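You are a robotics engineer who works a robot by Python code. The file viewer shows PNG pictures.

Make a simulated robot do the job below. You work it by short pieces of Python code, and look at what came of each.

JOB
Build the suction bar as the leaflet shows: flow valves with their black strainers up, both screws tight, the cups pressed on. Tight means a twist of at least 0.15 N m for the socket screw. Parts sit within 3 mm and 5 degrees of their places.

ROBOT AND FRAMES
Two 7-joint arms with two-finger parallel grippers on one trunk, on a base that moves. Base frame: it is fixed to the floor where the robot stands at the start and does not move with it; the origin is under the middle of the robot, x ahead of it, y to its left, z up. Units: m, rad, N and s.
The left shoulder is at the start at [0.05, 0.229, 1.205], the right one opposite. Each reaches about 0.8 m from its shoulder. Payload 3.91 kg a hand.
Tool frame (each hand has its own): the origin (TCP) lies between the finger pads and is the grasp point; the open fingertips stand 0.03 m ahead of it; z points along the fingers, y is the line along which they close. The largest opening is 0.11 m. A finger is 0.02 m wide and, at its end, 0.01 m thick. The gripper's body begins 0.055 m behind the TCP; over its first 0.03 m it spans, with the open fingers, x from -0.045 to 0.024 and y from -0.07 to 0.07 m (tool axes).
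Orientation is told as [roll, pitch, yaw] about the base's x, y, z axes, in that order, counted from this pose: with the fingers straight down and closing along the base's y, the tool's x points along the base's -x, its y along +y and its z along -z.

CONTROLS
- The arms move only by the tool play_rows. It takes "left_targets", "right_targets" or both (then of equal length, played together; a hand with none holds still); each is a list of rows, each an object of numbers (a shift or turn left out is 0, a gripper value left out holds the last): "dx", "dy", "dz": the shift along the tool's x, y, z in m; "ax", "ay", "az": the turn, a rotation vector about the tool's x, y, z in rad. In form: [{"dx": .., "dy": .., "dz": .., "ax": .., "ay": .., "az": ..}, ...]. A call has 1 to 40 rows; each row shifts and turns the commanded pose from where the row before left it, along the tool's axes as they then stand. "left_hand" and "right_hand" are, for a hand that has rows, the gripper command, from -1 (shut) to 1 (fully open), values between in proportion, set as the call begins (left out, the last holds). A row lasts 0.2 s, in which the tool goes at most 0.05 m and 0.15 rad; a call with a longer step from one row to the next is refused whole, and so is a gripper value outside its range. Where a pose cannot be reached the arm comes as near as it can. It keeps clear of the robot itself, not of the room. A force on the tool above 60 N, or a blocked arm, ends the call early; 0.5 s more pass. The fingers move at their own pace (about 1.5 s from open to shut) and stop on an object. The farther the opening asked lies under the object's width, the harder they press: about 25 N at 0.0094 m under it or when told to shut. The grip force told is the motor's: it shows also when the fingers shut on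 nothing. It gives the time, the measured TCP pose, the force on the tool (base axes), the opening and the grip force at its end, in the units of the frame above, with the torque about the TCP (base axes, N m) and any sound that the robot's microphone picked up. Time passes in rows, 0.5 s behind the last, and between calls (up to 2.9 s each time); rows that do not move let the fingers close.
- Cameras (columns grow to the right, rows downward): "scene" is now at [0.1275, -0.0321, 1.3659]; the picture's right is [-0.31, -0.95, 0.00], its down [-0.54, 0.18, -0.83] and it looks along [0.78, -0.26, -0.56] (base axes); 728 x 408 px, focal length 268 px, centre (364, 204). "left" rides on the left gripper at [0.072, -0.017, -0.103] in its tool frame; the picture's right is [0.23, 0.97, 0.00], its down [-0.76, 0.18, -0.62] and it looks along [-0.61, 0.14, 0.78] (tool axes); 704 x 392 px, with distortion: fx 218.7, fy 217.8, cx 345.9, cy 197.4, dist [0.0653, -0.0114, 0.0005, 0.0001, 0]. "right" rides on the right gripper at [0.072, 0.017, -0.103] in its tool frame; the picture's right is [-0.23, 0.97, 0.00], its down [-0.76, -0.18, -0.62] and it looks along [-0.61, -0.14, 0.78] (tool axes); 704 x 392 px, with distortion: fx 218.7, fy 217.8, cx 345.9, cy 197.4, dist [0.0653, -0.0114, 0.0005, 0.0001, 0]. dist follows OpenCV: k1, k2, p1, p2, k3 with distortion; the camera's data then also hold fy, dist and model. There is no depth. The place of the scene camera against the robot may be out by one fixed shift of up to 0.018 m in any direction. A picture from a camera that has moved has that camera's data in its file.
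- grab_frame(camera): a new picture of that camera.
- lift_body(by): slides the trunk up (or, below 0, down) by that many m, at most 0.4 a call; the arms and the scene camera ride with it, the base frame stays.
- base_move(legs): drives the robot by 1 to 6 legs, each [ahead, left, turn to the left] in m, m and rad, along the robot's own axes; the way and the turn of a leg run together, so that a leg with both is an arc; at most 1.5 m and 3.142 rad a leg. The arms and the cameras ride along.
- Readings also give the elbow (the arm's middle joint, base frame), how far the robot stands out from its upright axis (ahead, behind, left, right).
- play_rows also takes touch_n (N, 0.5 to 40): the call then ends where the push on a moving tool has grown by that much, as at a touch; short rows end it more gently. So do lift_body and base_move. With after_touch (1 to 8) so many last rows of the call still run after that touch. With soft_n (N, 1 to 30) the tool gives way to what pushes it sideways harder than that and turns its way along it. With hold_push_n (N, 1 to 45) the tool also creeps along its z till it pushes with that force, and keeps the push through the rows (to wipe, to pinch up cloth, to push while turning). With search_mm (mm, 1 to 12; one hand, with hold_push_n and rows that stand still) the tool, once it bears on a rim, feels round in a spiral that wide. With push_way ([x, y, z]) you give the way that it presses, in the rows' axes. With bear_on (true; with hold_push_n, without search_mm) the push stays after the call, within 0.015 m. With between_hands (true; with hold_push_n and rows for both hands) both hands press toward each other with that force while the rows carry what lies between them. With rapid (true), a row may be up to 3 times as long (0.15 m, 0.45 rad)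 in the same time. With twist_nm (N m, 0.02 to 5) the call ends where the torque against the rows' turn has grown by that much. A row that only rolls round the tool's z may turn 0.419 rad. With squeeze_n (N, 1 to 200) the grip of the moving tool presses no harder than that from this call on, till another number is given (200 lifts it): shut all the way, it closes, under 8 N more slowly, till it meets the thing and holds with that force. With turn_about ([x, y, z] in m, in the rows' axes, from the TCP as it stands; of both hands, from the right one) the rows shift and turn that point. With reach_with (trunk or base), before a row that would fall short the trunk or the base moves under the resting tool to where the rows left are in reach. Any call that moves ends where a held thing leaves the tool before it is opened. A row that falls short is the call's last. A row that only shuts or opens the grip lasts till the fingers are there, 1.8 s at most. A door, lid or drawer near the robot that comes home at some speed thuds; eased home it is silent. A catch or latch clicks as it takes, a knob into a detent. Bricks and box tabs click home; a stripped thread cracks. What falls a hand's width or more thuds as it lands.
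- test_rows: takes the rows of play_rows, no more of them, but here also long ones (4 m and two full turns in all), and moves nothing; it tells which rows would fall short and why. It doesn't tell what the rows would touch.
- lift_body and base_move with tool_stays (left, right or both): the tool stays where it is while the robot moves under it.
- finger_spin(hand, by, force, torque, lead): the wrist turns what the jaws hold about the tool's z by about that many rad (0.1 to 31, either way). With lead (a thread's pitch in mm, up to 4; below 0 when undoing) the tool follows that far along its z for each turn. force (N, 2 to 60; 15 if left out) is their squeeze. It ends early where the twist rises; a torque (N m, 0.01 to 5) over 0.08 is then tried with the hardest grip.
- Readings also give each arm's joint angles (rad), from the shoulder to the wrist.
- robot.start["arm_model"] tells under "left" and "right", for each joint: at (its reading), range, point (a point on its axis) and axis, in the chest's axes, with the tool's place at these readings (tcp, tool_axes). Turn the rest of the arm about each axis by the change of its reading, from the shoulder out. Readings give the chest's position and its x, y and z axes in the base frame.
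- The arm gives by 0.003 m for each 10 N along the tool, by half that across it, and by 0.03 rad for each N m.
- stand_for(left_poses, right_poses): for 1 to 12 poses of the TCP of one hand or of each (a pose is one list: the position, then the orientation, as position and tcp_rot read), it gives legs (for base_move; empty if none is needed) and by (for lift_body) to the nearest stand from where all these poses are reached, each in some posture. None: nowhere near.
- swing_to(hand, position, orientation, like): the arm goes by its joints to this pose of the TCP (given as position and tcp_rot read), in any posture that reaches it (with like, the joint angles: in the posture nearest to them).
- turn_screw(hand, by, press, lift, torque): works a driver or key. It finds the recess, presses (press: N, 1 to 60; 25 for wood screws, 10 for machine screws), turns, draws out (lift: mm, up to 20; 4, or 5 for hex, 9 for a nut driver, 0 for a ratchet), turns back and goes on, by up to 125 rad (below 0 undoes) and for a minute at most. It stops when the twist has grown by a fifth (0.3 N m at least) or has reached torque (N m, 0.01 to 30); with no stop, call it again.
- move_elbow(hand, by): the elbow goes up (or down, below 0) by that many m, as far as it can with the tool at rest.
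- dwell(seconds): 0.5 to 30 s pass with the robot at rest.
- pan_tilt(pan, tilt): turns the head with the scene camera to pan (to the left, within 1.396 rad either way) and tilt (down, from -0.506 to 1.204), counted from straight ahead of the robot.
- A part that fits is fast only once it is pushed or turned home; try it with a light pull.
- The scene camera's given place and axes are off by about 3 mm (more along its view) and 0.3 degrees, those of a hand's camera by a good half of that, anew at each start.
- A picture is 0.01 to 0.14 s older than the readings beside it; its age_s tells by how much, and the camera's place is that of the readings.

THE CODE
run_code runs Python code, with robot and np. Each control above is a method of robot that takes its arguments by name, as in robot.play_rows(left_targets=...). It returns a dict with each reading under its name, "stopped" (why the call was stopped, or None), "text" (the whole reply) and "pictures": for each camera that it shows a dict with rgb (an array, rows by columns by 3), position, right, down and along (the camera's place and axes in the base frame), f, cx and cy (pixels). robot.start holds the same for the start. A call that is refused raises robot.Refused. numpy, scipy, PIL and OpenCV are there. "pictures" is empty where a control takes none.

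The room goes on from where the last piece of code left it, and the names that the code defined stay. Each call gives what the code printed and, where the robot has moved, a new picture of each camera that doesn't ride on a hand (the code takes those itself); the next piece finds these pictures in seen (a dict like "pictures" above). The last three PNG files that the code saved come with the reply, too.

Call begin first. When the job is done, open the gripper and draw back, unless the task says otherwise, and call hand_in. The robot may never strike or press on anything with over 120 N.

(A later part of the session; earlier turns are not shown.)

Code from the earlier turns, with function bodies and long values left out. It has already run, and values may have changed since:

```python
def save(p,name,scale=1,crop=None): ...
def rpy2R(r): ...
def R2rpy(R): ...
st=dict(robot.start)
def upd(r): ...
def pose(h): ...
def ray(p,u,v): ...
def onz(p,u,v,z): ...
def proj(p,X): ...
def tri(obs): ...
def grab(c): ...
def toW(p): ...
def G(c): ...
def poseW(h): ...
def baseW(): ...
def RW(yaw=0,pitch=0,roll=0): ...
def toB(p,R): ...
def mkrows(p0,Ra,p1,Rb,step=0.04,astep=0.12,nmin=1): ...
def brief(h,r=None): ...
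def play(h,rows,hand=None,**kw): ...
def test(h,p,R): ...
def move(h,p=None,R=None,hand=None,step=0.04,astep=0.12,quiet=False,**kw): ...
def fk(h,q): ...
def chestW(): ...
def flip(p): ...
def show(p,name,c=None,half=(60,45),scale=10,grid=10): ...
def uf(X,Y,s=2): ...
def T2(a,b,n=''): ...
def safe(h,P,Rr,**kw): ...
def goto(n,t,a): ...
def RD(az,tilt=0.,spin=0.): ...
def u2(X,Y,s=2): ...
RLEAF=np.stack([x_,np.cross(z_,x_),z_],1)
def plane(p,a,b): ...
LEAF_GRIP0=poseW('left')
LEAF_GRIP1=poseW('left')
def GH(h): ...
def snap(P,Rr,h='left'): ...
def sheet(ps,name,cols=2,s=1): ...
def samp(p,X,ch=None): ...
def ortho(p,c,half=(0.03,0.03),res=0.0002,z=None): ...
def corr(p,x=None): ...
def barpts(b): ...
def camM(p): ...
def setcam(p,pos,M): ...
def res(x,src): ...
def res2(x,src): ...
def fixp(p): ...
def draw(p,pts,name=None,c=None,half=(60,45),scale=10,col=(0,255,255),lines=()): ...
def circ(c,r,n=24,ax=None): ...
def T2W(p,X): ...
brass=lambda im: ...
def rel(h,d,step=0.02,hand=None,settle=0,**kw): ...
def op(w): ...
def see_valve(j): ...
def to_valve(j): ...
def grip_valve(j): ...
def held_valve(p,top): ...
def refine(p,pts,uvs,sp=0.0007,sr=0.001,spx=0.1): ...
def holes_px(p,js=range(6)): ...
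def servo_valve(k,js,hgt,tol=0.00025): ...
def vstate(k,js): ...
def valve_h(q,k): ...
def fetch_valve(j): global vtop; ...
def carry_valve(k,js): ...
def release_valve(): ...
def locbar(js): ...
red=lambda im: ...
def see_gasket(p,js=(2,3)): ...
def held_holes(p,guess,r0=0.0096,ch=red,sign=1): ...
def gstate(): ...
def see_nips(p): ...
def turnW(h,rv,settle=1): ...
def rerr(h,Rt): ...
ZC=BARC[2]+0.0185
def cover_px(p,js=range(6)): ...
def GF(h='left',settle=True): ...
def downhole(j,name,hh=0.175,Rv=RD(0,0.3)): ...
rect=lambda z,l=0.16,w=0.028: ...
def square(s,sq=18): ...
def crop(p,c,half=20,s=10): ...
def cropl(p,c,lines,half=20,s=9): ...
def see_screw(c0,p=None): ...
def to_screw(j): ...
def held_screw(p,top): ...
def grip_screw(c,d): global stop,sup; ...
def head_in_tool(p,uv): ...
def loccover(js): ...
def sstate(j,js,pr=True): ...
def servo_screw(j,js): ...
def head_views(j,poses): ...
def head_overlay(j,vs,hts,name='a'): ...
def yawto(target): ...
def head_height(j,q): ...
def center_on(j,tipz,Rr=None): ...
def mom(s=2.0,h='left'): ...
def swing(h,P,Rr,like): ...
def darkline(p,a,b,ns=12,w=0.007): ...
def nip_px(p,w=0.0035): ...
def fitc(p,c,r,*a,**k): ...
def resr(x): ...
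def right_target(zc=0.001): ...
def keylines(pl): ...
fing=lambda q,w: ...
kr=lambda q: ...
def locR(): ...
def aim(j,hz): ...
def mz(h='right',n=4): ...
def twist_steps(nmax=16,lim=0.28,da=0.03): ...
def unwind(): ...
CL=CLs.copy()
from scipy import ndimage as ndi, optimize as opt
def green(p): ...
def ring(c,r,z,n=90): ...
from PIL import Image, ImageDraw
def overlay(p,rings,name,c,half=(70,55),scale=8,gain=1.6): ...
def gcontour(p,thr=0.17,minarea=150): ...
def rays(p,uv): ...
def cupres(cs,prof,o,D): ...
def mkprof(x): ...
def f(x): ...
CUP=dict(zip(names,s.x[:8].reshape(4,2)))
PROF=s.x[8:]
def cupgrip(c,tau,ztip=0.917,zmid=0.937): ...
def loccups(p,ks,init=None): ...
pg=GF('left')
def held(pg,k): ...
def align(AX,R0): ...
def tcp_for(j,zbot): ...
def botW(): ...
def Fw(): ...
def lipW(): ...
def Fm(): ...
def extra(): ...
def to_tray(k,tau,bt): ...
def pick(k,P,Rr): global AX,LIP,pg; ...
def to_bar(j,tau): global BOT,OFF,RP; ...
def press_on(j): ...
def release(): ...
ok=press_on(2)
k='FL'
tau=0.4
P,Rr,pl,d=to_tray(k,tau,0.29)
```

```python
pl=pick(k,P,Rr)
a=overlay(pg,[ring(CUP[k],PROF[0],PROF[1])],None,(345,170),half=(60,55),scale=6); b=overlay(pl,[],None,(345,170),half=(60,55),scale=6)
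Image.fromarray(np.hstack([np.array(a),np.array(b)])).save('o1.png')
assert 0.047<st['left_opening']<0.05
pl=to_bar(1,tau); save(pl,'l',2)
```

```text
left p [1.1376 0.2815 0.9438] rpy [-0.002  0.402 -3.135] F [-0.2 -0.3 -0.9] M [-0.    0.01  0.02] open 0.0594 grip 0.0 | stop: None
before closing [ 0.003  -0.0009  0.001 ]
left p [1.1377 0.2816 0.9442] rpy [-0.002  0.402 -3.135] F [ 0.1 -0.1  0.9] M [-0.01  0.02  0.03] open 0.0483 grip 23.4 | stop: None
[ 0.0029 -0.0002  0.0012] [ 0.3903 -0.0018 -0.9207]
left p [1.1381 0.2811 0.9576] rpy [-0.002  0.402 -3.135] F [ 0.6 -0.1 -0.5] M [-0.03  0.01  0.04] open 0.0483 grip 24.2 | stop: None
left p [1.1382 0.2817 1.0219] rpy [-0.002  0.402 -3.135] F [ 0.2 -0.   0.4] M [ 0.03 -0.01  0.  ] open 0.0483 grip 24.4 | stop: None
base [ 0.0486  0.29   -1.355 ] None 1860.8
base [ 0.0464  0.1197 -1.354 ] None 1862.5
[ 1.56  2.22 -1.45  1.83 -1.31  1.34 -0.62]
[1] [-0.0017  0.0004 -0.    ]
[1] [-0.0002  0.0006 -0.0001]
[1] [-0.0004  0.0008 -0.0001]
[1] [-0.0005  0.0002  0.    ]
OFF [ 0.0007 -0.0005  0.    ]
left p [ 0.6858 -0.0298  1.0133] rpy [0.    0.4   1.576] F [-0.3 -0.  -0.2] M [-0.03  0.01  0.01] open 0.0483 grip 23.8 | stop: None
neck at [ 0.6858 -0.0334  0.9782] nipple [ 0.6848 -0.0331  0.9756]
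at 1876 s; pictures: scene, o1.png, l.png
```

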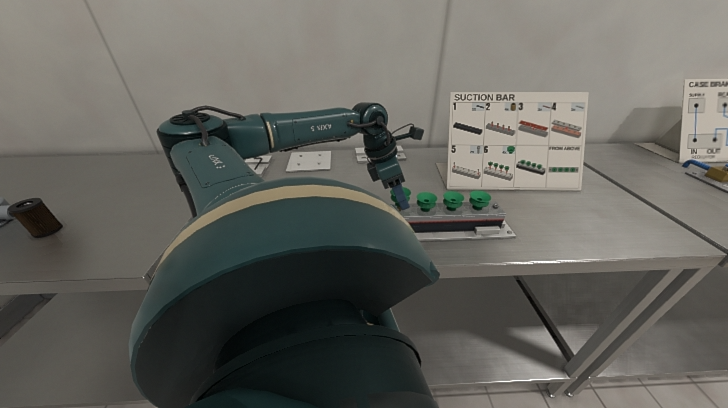

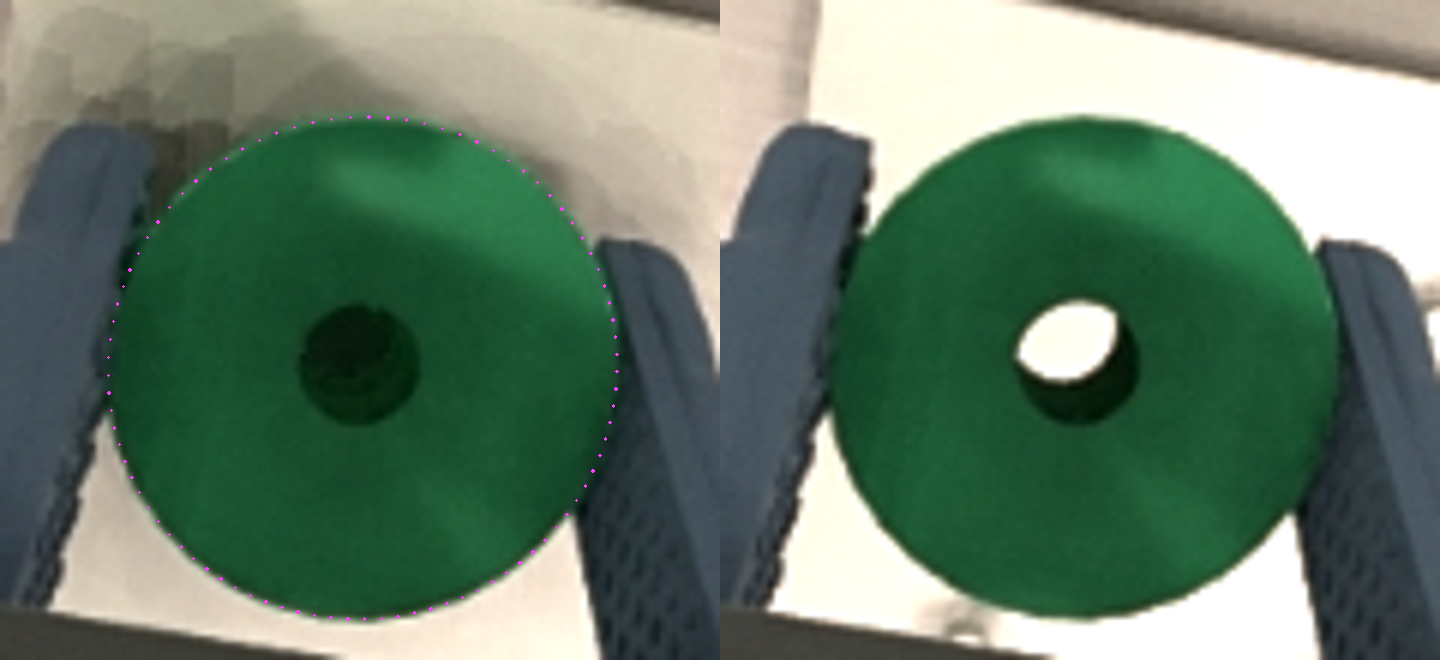

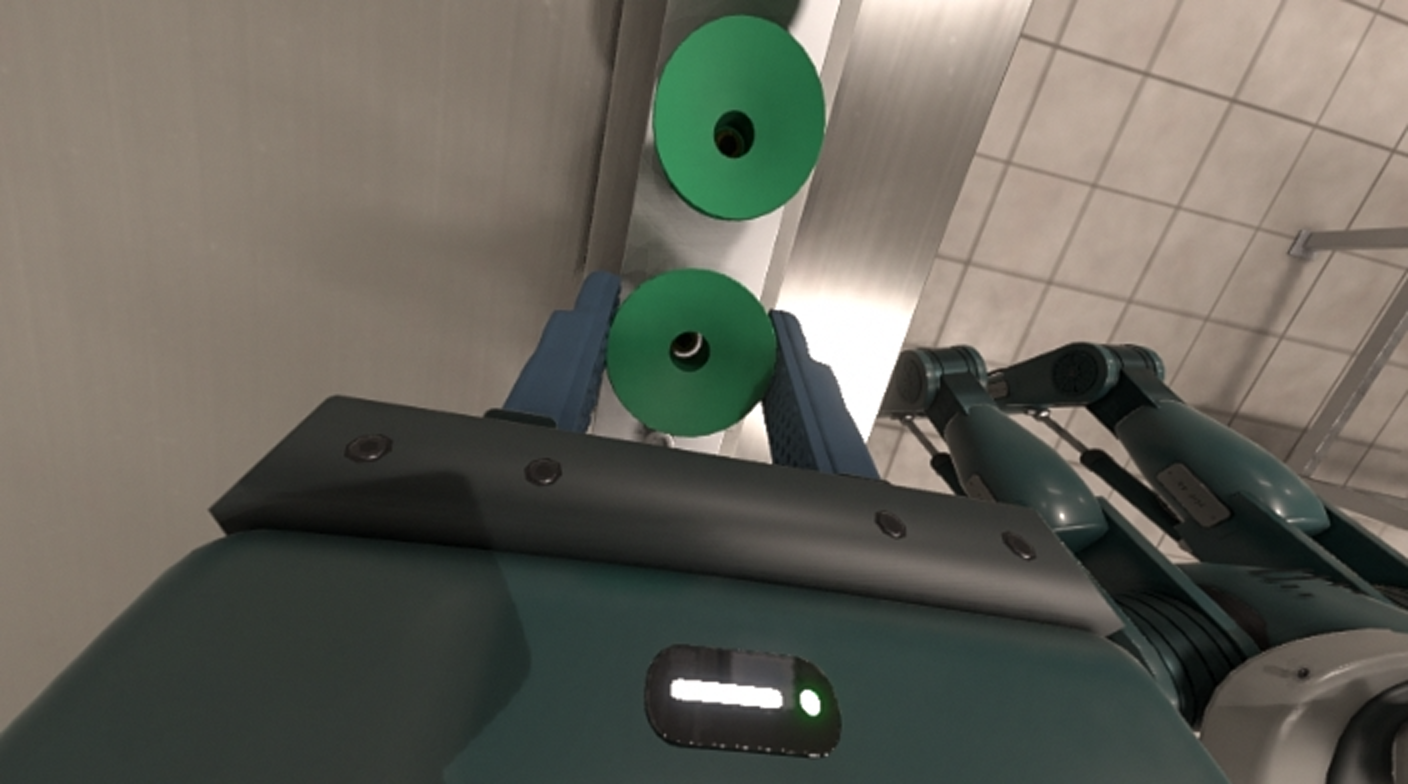

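```python
rel('left',[-0.0005,0,0])
ok=press_on(1); print(ok)
if ok: release()
pl=GF('left'); save(pl,'l',2)
```

```text
down [ 0.6852 -0.0337  0.9648] None []
0 [ 0.6857 -0.0335  0.9995] [-0.3  0.3 -0. ] None []
1 [ 0.6857 -0.0335  0.9995] [-0.   0.5  0.1] None []
2 [ 0.6861 -0.0328  0.9988] [-0.4 -0.  -0.2] None []
3 [ 0.6851 -0.0328  0.9973] [-1.1  0.2  0.6] None ['heard: snap']
4 [ 0.6851 -0.0329  0.9973] [-2.8  0.3  1.8] None []
5 [ 0.6851 -0.0328  0.9973] [-0.5  0.5  3.7] None []
6 [ 0.6851 -0.0328  0.9973] [-0.9  0.8  5.6] None []
7 [ 0.6851 -0.0329  0.9972] [-0.6  0.8  8. ] None []
8 [ 0.6851 -0.0329  0.9972] [-0.7  1.5  9.6] None []
 up 0 [ 0.6852 -0.0329  0.9973] [-0.3  0.9  9.4] []
 up 1 [ 0.6852 -0.0329  0.9973] [-1.3  0.9  7.5] []
 up 2 [ 0.6852 -0.033   0.9972] [-1.2  0.7  5.1] []
 up 3 [ 0.6852 -0.033   0.9972] [-0.6  0.1  1.6] []
 up 4 [ 0.6852 -0.0329  0.9972] [-0.1  0.1  2.3] []
 up 5 [ 0.6852 -0.0329  0.9973] [-0.4 -0.4  0.2] []
 up 6 [ 0.6852 -0.0328  0.9973] [-1.7  0.1 -3.2] []
[-1.9646  0.4036 -1.41  ]
True
left p [ 0.685  -0.0298  0.9973] rpy [-0.002  0.402  1.57 ] F [ 0.1  0.  -0.2] M [-0.    0.04  0.01] open 0.0644 grip 0.1 | stop: None
at 1899 s; pictures: scene, l.png
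```

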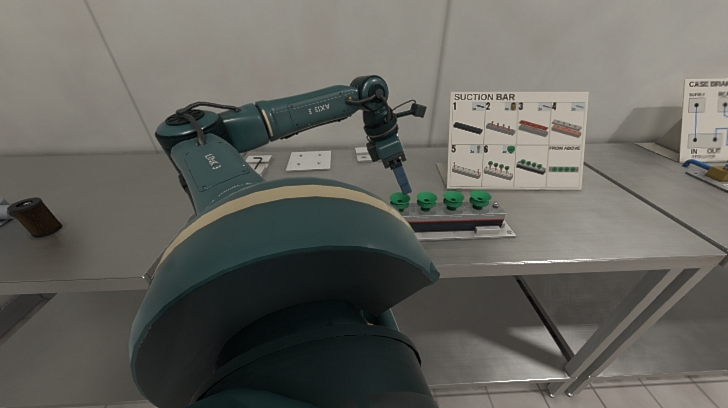

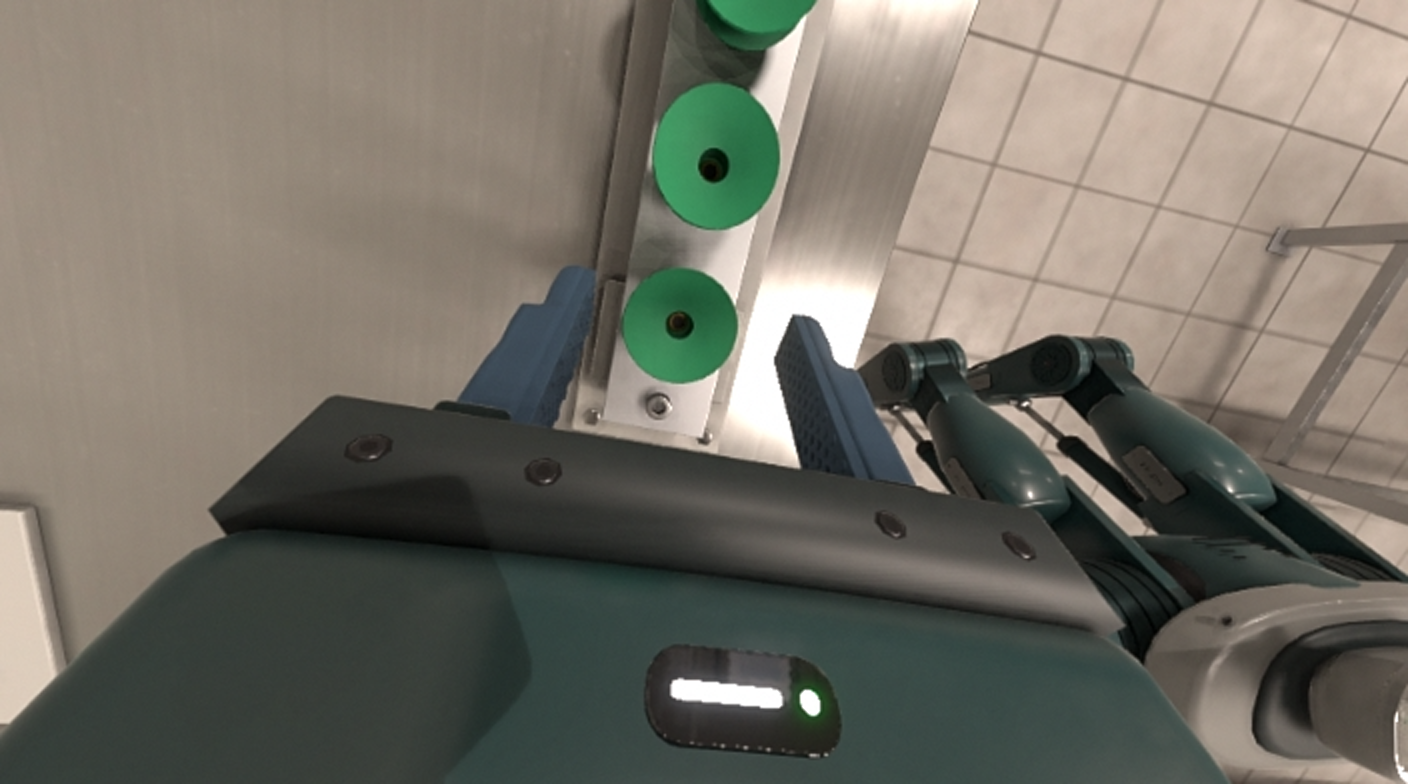

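```python
views=[pl]
safe('left',np.array([0.66,0.0,1.10]),RD(-0.6,0.5),step=0.03)
goto(-0.10,0.0,-1.35); brief('left'); print(np.round(st['left_joint angles'],2))
for P in [(0.56,-0.13,1.0),(0.56,-0.13,0.97)]:
    for Rr in [RD(0,1.3),RD(-0.3,1.3),RD(0,1.5)]:
        print(P,str(test('left',np.array(P),Rr))[:150])
```

```text
left p [0.6597 0.0003 1.1005] rpy [0.003 0.495 2.549] F [-0.6 -0.2  0.6] M [ 0.02 -0.02  0.03] open 0.0644 grip 0.1 | stop: None
base [-0.0989  0.008  -1.349 ] None 1903.3
left p [ 0.5131 -0.1162  1.1005] rpy [0.003 0.495 2.547] F [ 0.1  0.4 -0.1] M [-0.   -0.02  0.03] open 0.0644 grip 0.0 | stop: None
[ 1.42  2.2  -1.22  2.17 -1.71  1.34  0.77]
(0.56, -0.13, 1.0) every row is in reach
(0.56, -0.13, 1.0) left hand would fall short: row 6, 7, 8 (row 6: joint 5 at its end (1 is at the shoulder); short by 0.005 m and 0.035 rad; another posture of the arm 
(0.56, -0.13, 1.0) left hand would fall short: row 7, 8, 9, 10 (row 7: joint 5 at its end (1 is at the shoulder); short by 0.01 m and 0.105 rad; another posture of the a
(0.56, -0.13, 0.97) every row is in reach
(0.56, -0.13, 0.97) left hand would fall short: row 6, 7, 8 (row 6: joint 5 at its end (1 is at the shoulder); short by 0.012 m and 0.07 rad; another posture of the arm r
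(0.56, -0.13, 0.97) left hand would fall short: row 6, 7, 8, 9, 10 (row 6: joint 5 at its end (1 is at the shoulder); short by 0.005 m and 0.052 rad; another posture of t
at 1903 s; pictures: scene
```

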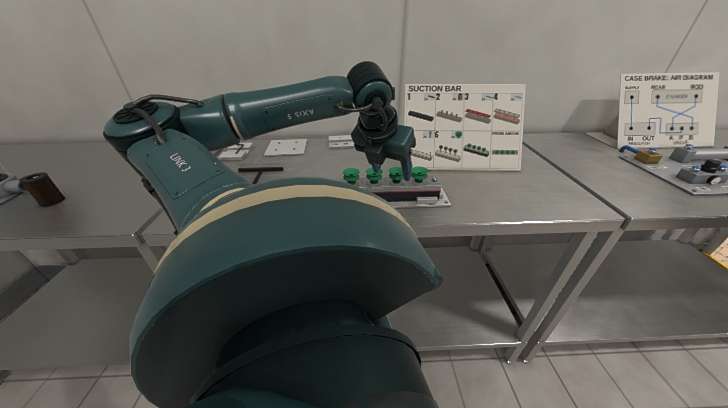

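```python
safe('left',np.array([0.55,-0.13,1.05]),RD(0,1.3),step=0.03)
views.append(GF('left'))
safe('left',np.array([0.56,-0.13,0.955]),RD(0,1.3),step=0.015,touch_n=5)
pl=GF('left'); views.append(pl)
uv=proj(pl,np.array([0.683,-0.13,0.97])); print(uv)
overlay(pl,[], 'o1',np.ravel(uv),half=(200,100),scale=4,gain=1.2)
```

```text
left p [ 0.551  -0.1319  1.0496] rpy [ 0.015  1.303 -3.129] F [-0.8  0.1  0.4] M [-0.02  0.02 -0.02] open 0.0644 grip 0.0 | stop: None
left p [ 0.5589 -0.1311  0.9543] rpy [ 0.005  1.299 -3.138] F [1.1 1.1 0.8] M [ 0.01 -0.01  0.01] open 0.0644 grip 0.1 | stop: None
[[357.1014  59.7938]]
at 1911 s; pictures: scene, o1.png
```

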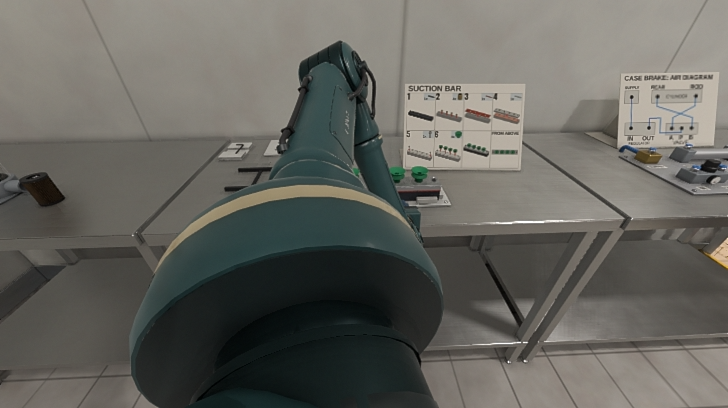

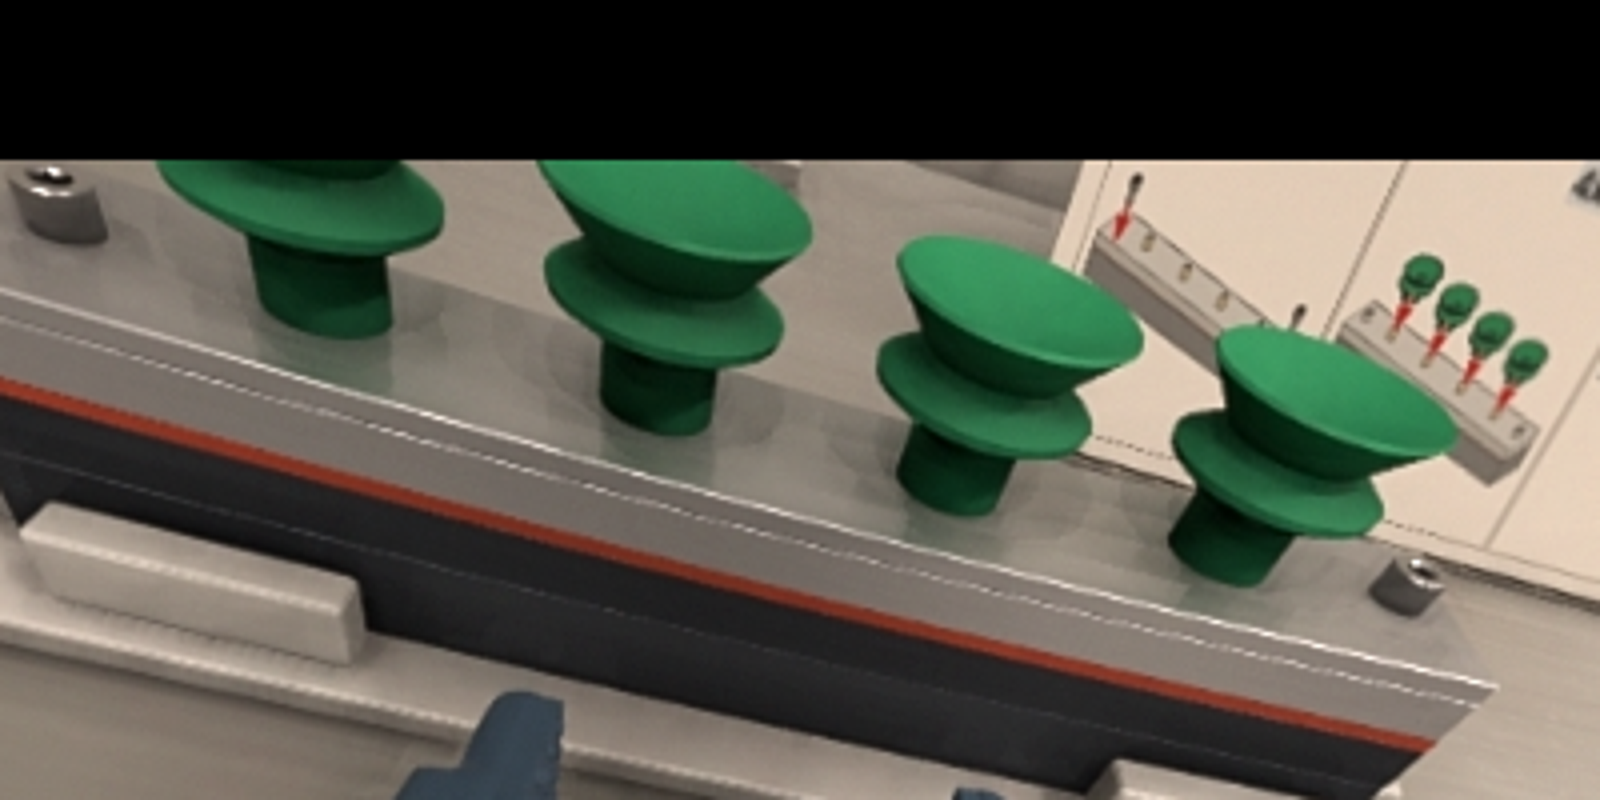

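```python
safe('left',np.array([0.55,-0.13,1.03]),RD(0,1.3),step=0.02)
views.append(GF('left'))
safe('left',np.array([0.66,-0.13,1.12]),RD(0,0.7),step=0.02)
views.append(GF('left'))
RYs=[rays(p,gcontour(p)) for p in views]
def res3(x,o,D):
    best=np.full(len(D),9.)
    for c in x.reshape(4,3):
        for r,dz in [(PROF[0],0),(PROF[2],PROF[3]-PROF[1])]:
            s=(c[2]+dz-o[2])/D[:,2]; X=o[:2]+s[:,None]*D[:,:2]
            best=np.minimum(best,np.linalg.norm(X-c[:2],axis=1)-r)
    return best
x0=np.concatenate([np.r_[CL[j][:2]+[0.0004,-0.0005],0.997] for j in (1,2,3,4)])
ms=[abs(res3(x0,o,D))<0.003 for o,D in RYs]
s=opt.least_squares(lambda x:np.concatenate([res3(x,o,D[m]) for (o,D),m in zip(RYs,ms)])*1000,x0,loss='soft_l1',f_scale=0.4,x_scale=0.001)
print(s.x.reshape(4,3), (s.x-x0).reshape(4,3)*1000, np.median(abs(s.fun)))
p=views[2]
overlay(p,[ring(CL[j][:2]+[0.0004,-0.0005],0.0105,ZC,40) for j in (1,2,3,4)]+[ring(CL[j][:2]+[0.0004,-0.0005],0.0065,ZC,30) for j in (0,5)],'o1',(350,60),half=(200,60),scale=4,gain=1.4)
save(views[-1],'l',2)
```

```text
left p [ 0.5504 -0.129   1.0309] rpy [ 0.003  1.299 -3.14 ] F [-0.3  0.5 -0.4] M [ 0.02 -0.    0.01] open 0.0644 grip 0.0 | stop: None
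left p [ 0.6593 -0.129   1.121 ] rpy [0.001 0.704 3.141] F [-0.7 -0.3  0.7] M [ 0.02 -0.    0.02] open 0.0644 grip 0.1 | stop: None
[[ 0.6853 -0.0328  0.9969]
 [ 0.6845 -0.0989  0.9971]
 [ 0.6843 -0.165   0.9968]
 [ 0.6831 -0.231   0.997 ]] [[ 0.7822  0.2905 -0.09  ]
 [ 0.5873  0.2046  0.0794]
 [ 1.0529  0.0583 -0.2393]
 [ 0.4455  0.0568 -0.0062]] 0.5335438104901481
at 1916 s; pictures: scene, o1.png, l.png
```

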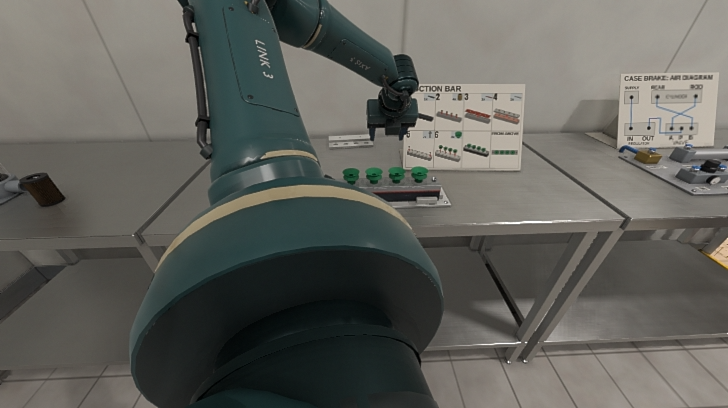

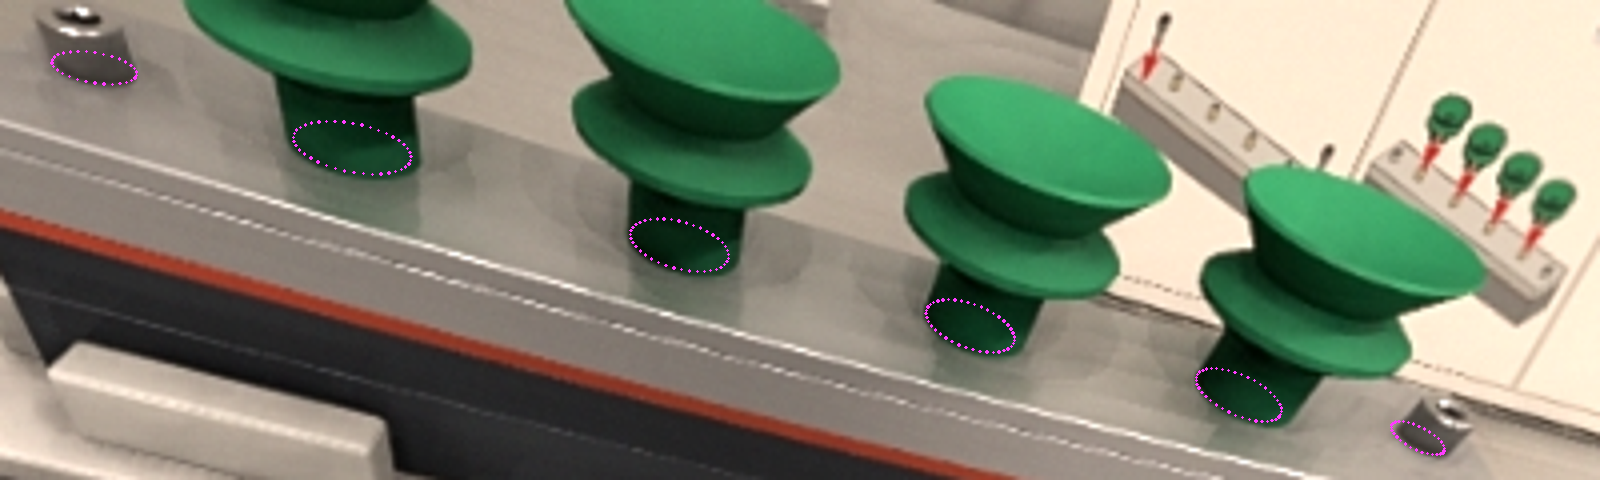

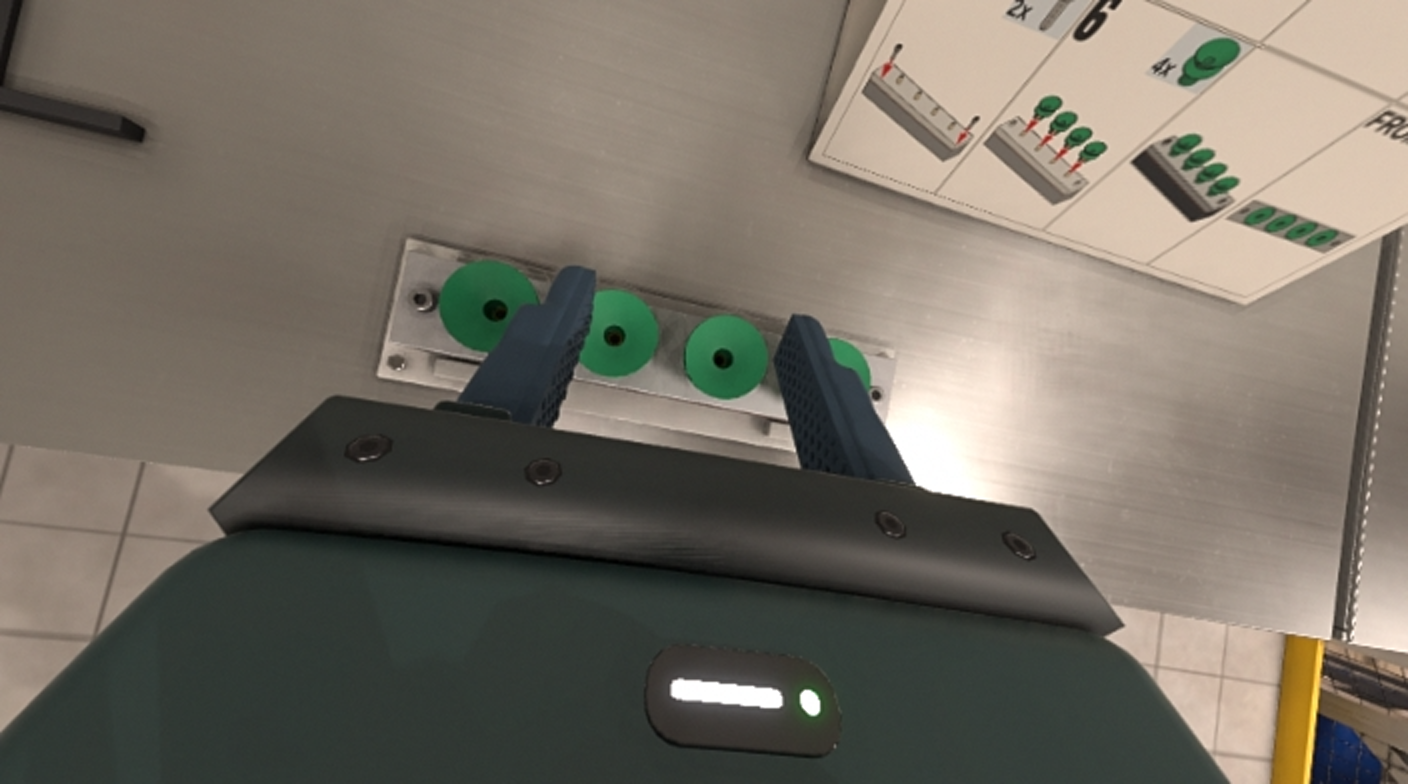

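```python
print(RLEAF, LEAF_GRIP0, LEAF_GRIP1)
print(np.round(st['left_joint angles'],2), st['left_elbow'])
am=robot.start['arm_model']['left']; print(am if len(str(am))<2500 else str(am)[:2500])
```

```text
[[ 0.3793 -0.8613 -0.338 ]
 [-0.559   0.0777 -0.8255]
 [ 0.7373  0.5021 -0.452 ]] (array([0.9174, 0.0375, 0.9899]), array([[ 0.3805, -0.8614, -0.3364],
       [-0.5547,  0.0785, -0.8283],
       [ 0.74  ,  0.5018, -0.448 ]])) (array([ 0.9161, -0.2422,  0.9906]), array([[ 0.3817, -0.8626, -0.3321],
       [-0.5601,  0.0699, -0.8255],
       [ 0.7352,  0.5011, -0.4564]]))
[ 0.22  2.31 -0.78  1.71 -1.64  0.82  1.41] [0.3648, -0.0526, 1.3879]
{'at': [1.91724, 0.27733, -1.59122, 1.29469, -1.26816, 1.73154, -2.10312], 'range': [[-1.15192, 2.96706], [-0.40143, 2.56563], [-2.56563, 2.56563], [0.03491, 2.51327], [-2.86234, 2.86234], [-2.00713, 2.00713], [-3.00197, 3.00197]], 'point': [[0.05, 0.1646, 0.0], [0.05, 0.229, 0.0], [0.1341, 0.2545, 0.0304], [0.3357, 0.2947, 0.1027], [0.3998, 0.2235, 0.124], [0.502, 0.05, 0.1566], [0.502, 0.05, 0.1016]], 'axis': [[0.0, -1.0, 0.0], [-0.3396, 0.0, 0.9406], [-0.9046, -0.2738, -0.3266], [0.3343, 0.0197, -0.9423], [-0.5011, 0.8505, -0.16], [0.8616, 0.5076, -0.0001], [0.0001, 0.0001, 1.0]], 'slides': [False, False, False, False, False, False, False], 'tcp': [0.502, 0.05, -0.0334], 'tool_axes': [[-1.0, -0.0001, 0.0001], [-0.0001, 1.0, -0.0001], [-0.0001, -0.0001, -1.0]]}
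at 1916 s; pictures: none, as the robot has not moved
```

```python
safe('left',np.array([0.56,-0.06,1.12]),RD(-0.6,0.4),step=0.03)
r=robot.move_elbow(hand='left',by=-0.14); upd(r); print(np.round(st['left_joint angles'],2), st['left_elbow'],r['stopped'])
goto(0.0,0.18,-1.35); goto(0.222,0.18,-1.35); brief('left')
P1,R1=LEAF_GRIP1
Ppre=P1-0.07*RLEAF[:,2]
print(Ppre, test('left',Ppre+[0,0.05,0.03],RLEAF))
```

```text
left p [ 0.5588 -0.0604  1.1174] rpy [0.002 0.397 2.54 ] F [-0.8 -0.6  0.1] M [ 0.   -0.01 -0.07] open 0.0644 grip 0.0 | stop: None
[ 1.49  2.23 -1.19  1.93 -1.59  1.49  0.47] [0.4066, 0.091, 1.2104] None
base [-0.0035  0.1727 -1.351 ] None 1921.0
base [ 0.2287  0.1774 -1.354 ] None 1923.5
left p [0.886  0.1171 1.1193] rpy [0.001 0.398 2.539] F [-0.3 -0.4 -0.6] M [0.02 0.02 0.02] open 0.0644 grip 0.1 | stop: None
[ 0.9398 -0.1844  1.0222] every row is in reach
at 1924 s; pictures: scene
```

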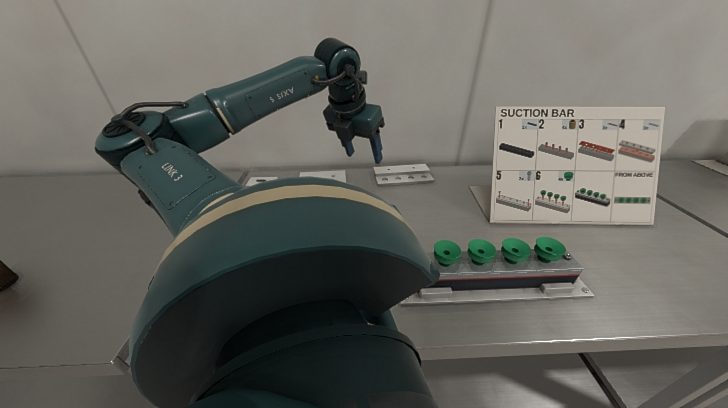

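```python
safe('left',np.array([0.92,0.05,1.08]),RLEAF,step=0.03,hand=op(0.05))
safe('left',Ppre+[0,0.03,0.0],RLEAF,step=0.02)
print(np.round(st['left_joint angles'],2), st['left_elbow'])
pl=GF('left'); save(pl,'l',2)
```

```text
left p [0.9202 0.0483 1.0806] rpy [0.839 0.829 2.166] F [-0.2 -0.7 -0.4] M [ 0.02 -0.02  0.  ] open 0.0505 grip 0.1 | stop: None
left p [ 0.9396 -0.1518  1.0205] rpy [0.837 0.829 2.167] F [ 0.5  0.4 -0.3] M [0.02 0.03 0.03] open 0.0505 grip 0.1 | stop: None
[ 1.87  1.4  -2.32  0.83 -0.04  1.16 -1.1 ] [0.7842, -0.1044, 1.1869]
at 1929 s; pictures: scene, l.png
```

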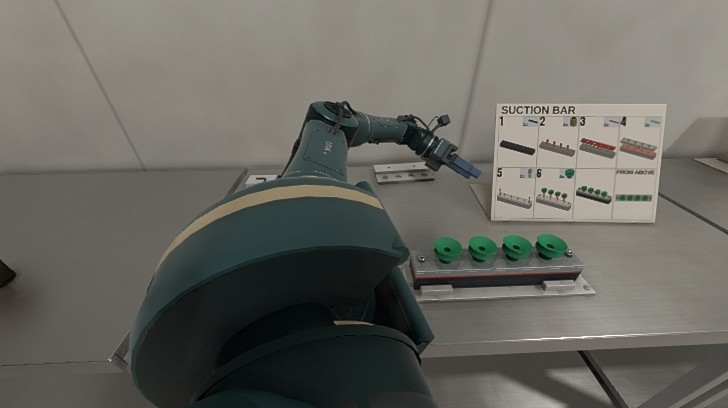

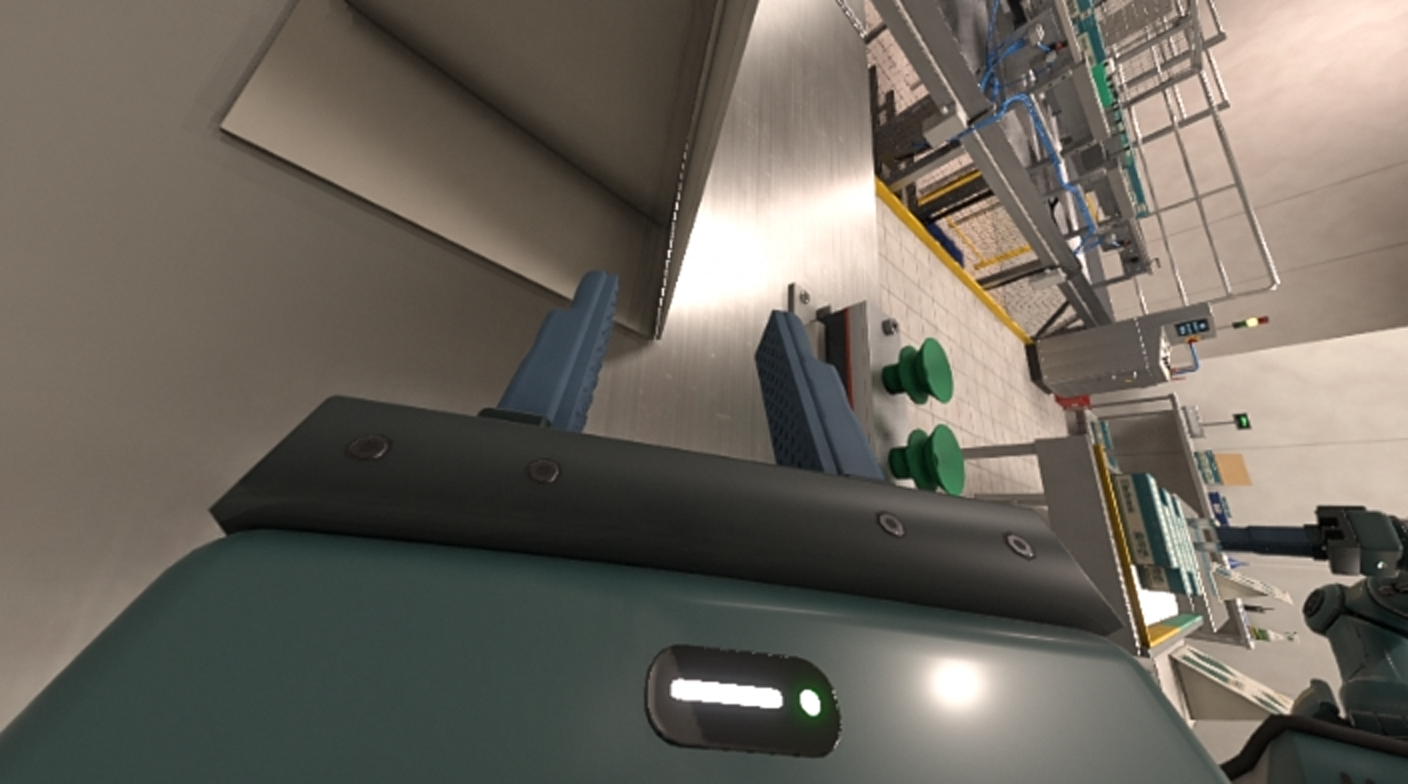

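```python
print('back-left',onz(pl,110.3,63.7,0.898),'front-left',onz(pl,328.3,168.7,0.898))
print(test('left',P1,R1))
safe('left',Ppre,RLEAF,step=0.01)
safe('left',P1-0.008*RLEAF[:,2],RLEAF,step=0.005,touch_n=3)
pl=GF('left'); save(pl,'l',2)
print(np.round(st['left_joint angles'],2))
```

```text
back-left [ 1.0611 -0.2396  0.898 ] front-left [ 0.8659 -0.2253  0.898 ]
every row is in reach
left p [ 0.9371 -0.184   1.0236] rpy [0.84  0.827 2.168] F [0.4 0.6 0.6] M [-0.01 -0.01  0.  ] open 0.0505 grip 0.0 | stop: None
left p [ 0.9194 -0.2374  0.9943] rpy [0.83  0.835 2.163] F [ 0.5 -0.4  0.3] M [ 0.04  0.   -0.01] open 0.0505 grip 0.1 | stop: None
[ 1.55  1.15 -2.14  0.63  0.12  1.11 -1.14]
at 1934 s; pictures: scene, l.png
```

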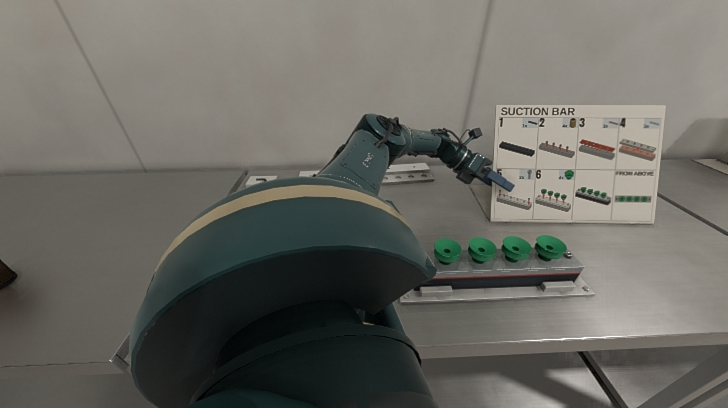

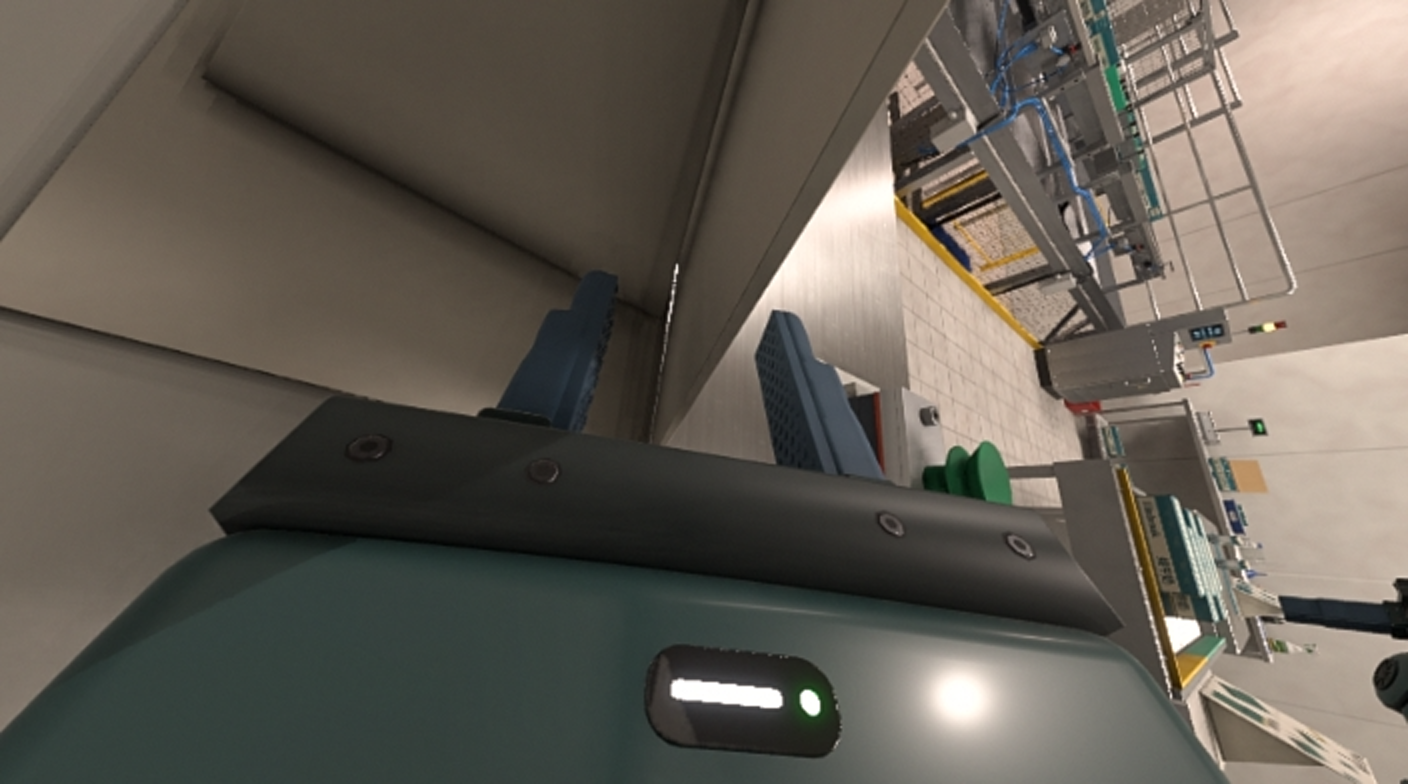

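```python
safe('left',P1-0.003*RLEAF[:,2],R1,step=0.003,touch_n=3)
play('left',[{}]*10,hand=-1,squeeze_n=15); brief('left')
PL0=poseW('left')[0]
rel('left',[-0.0005,0.05,0],step=0.004); brief('left')
pl=GF('left'); save(pl,'l',2)
```

```text
left p [ 0.9176 -0.2392  0.9904] rpy [0.84  0.832 2.168] F [0.1 0.  0.4] M [ 0.01  0.03 -0.04] open 0.0505 grip 0.0 | stop: None
left p [ 0.9177 -0.2392  0.9905] rpy [0.833 0.829 2.168] F [-1.  -0.4  0.6] M [-0.02 -0.02  0.05] open 0.0029 grip 15.4 | stop: None
left p [ 0.9161 -0.1898  0.9912] rpy [0.832 0.83  2.165] F [-1.2  0.3 -0.1] M [-0.13 -0.07  0.01] open 0.0029 grip 15.3 | stop: None
at 1943 s; pictures: scene, l.png
```

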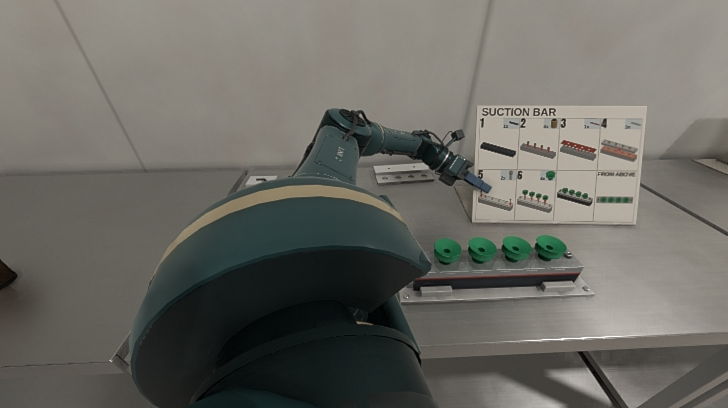

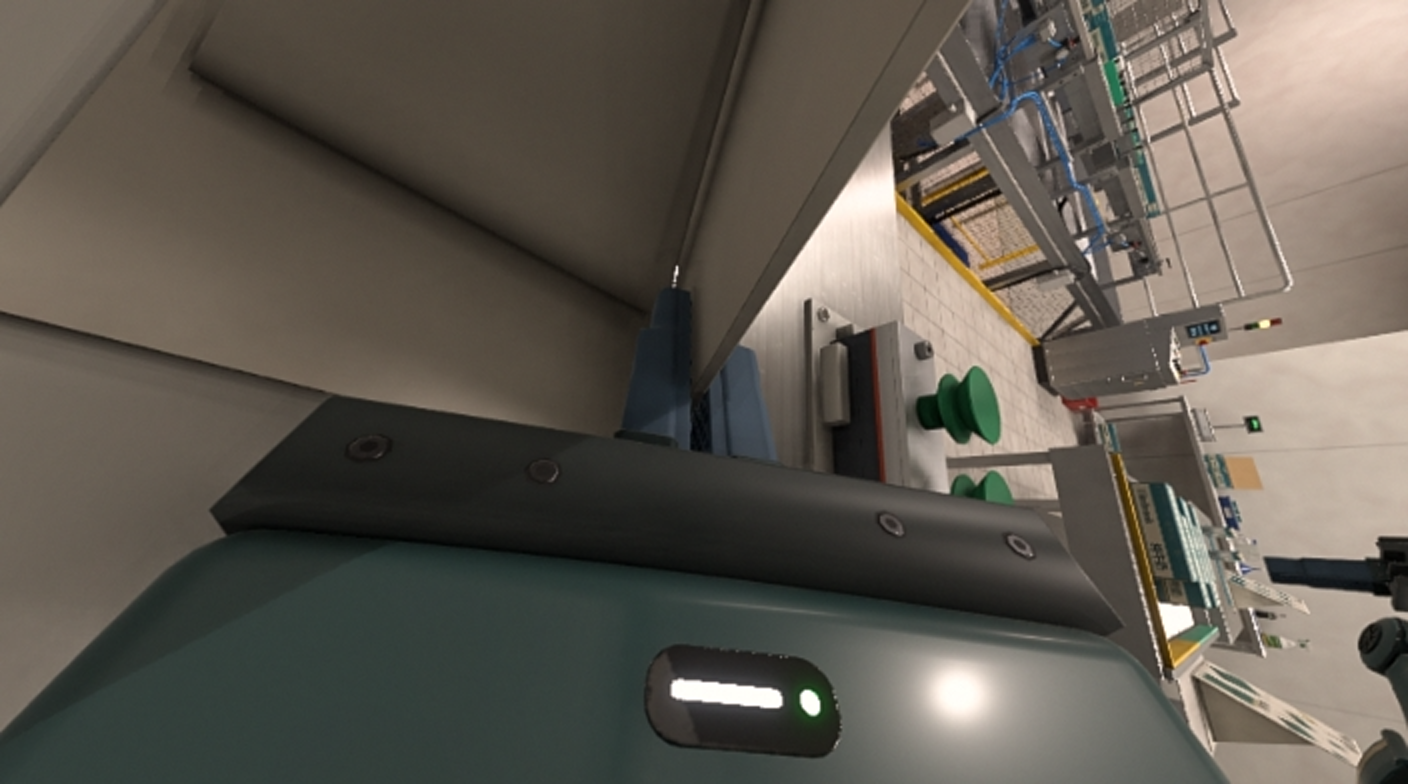

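```python
Pt=PL0+[-0.001,0.298,0.0]
print(test('left',Pt,R1))
safe('left',PL0+[-0.001,0.17,0.0],R1,step=0.005,touch_n=6)
if st['stopped'] is None: safe('left',Pt,R1,step=0.005,touch_n=6)
print(np.round(st['left_joint angles'],2))
pl=GF('left'); save(pl,'l',2)
```

```text
every row is in reach
left p [ 0.9166 -0.0686  0.9905] rpy [0.834 0.83  2.175] F [ 0.5 -1.2  2. ] M [ 0.04  0.03 -0.08] open 0.0029 grip 14.8 | stop: None
left p [0.9195 0.0594 0.9909] rpy [0.831 0.827 2.165] F [-0.6 -0.2  0.3] M [-0.03 -0.07 -0.02] open 0.0029 grip 15.1 | stop: None
[ 1.66  1.96 -1.98  1.14 -0.31  1.31 -1.2 ]
at 1954 s; pictures: scene, l.png
```

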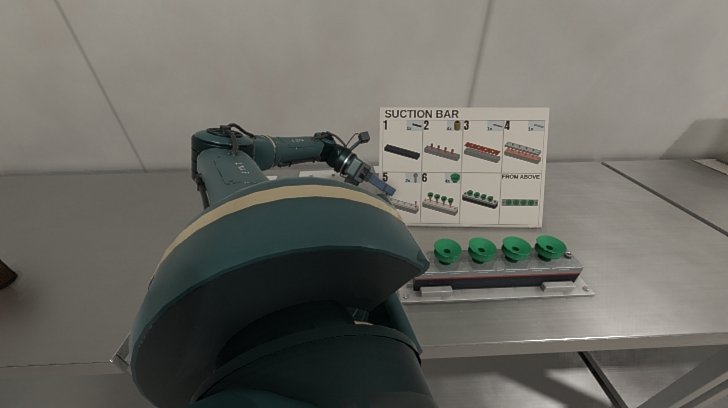

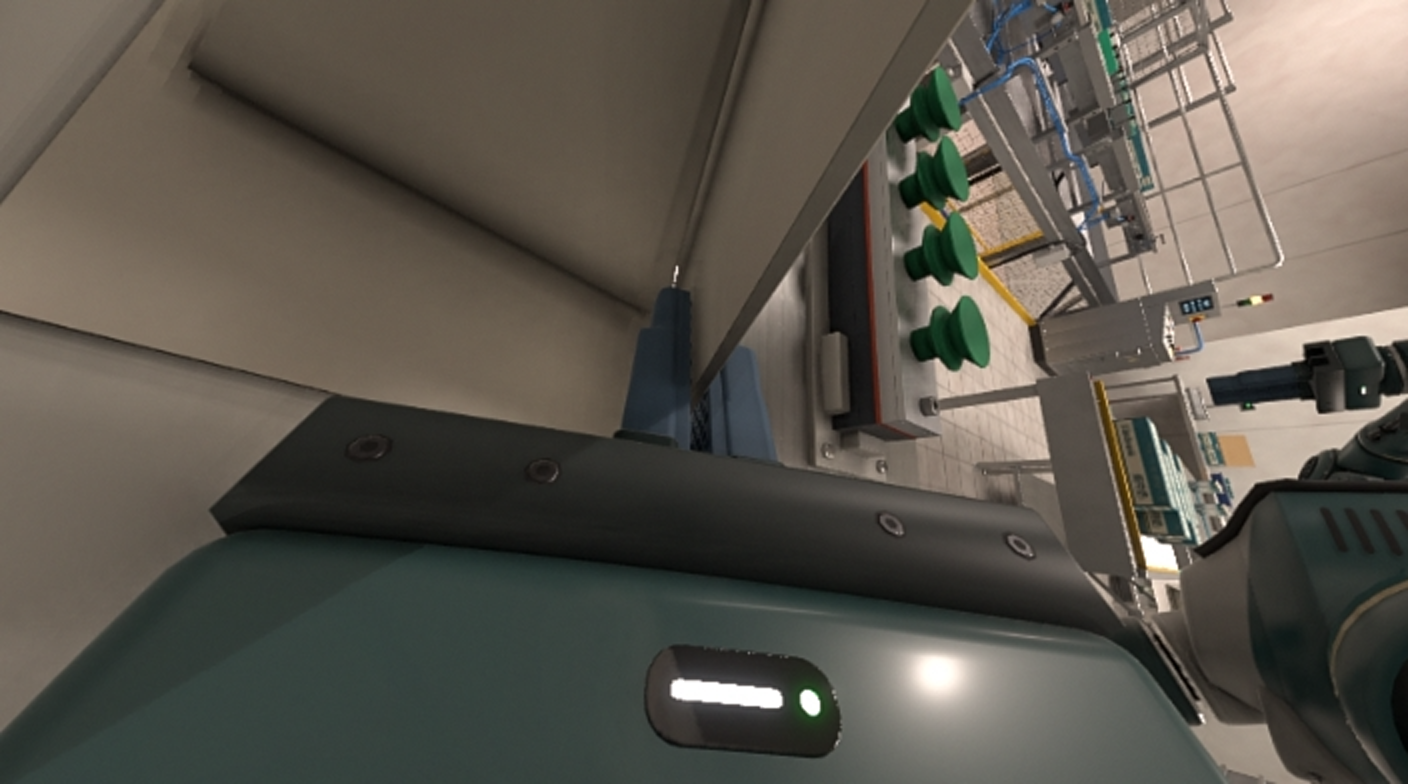

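```python
play('left',[{}]*7,hand=op(0.05),squeeze_n=200); brief('left')
Pc=poseW('left')[0]
safe('left',Pc-0.07*RLEAF[:,2],R1,step=0.007)
safe('left',Pc-0.07*RLEAF[:,2]+[0,0.03,0],R1,step=0.01)
pl=GF('left'); save(pl,'l',2)
```

```text
left p [0.9199 0.0597 0.9907] rpy [0.84  0.818 2.171] F [ 0.1 -0.8  0.4] M [-0.02  0.03  0.03] open 0.0496 grip 0.1 | stop: None
left p [0.9433 0.1176 1.0241] rpy [0.829 0.827 2.162] F [ 0.4 -0.3 -0.7] M [-0.03  0.01 -0.02] open 0.0496 grip 0.1 | stop: None
left p [0.9429 0.1459 1.0227] rpy [0.831 0.827 2.172] F [ 0.2  0.4 -0.2] M [0.02 0.01 0.  ] open 0.0496 grip 0.0 | stop: None
at 1961 s; pictures: scene, l.png
```

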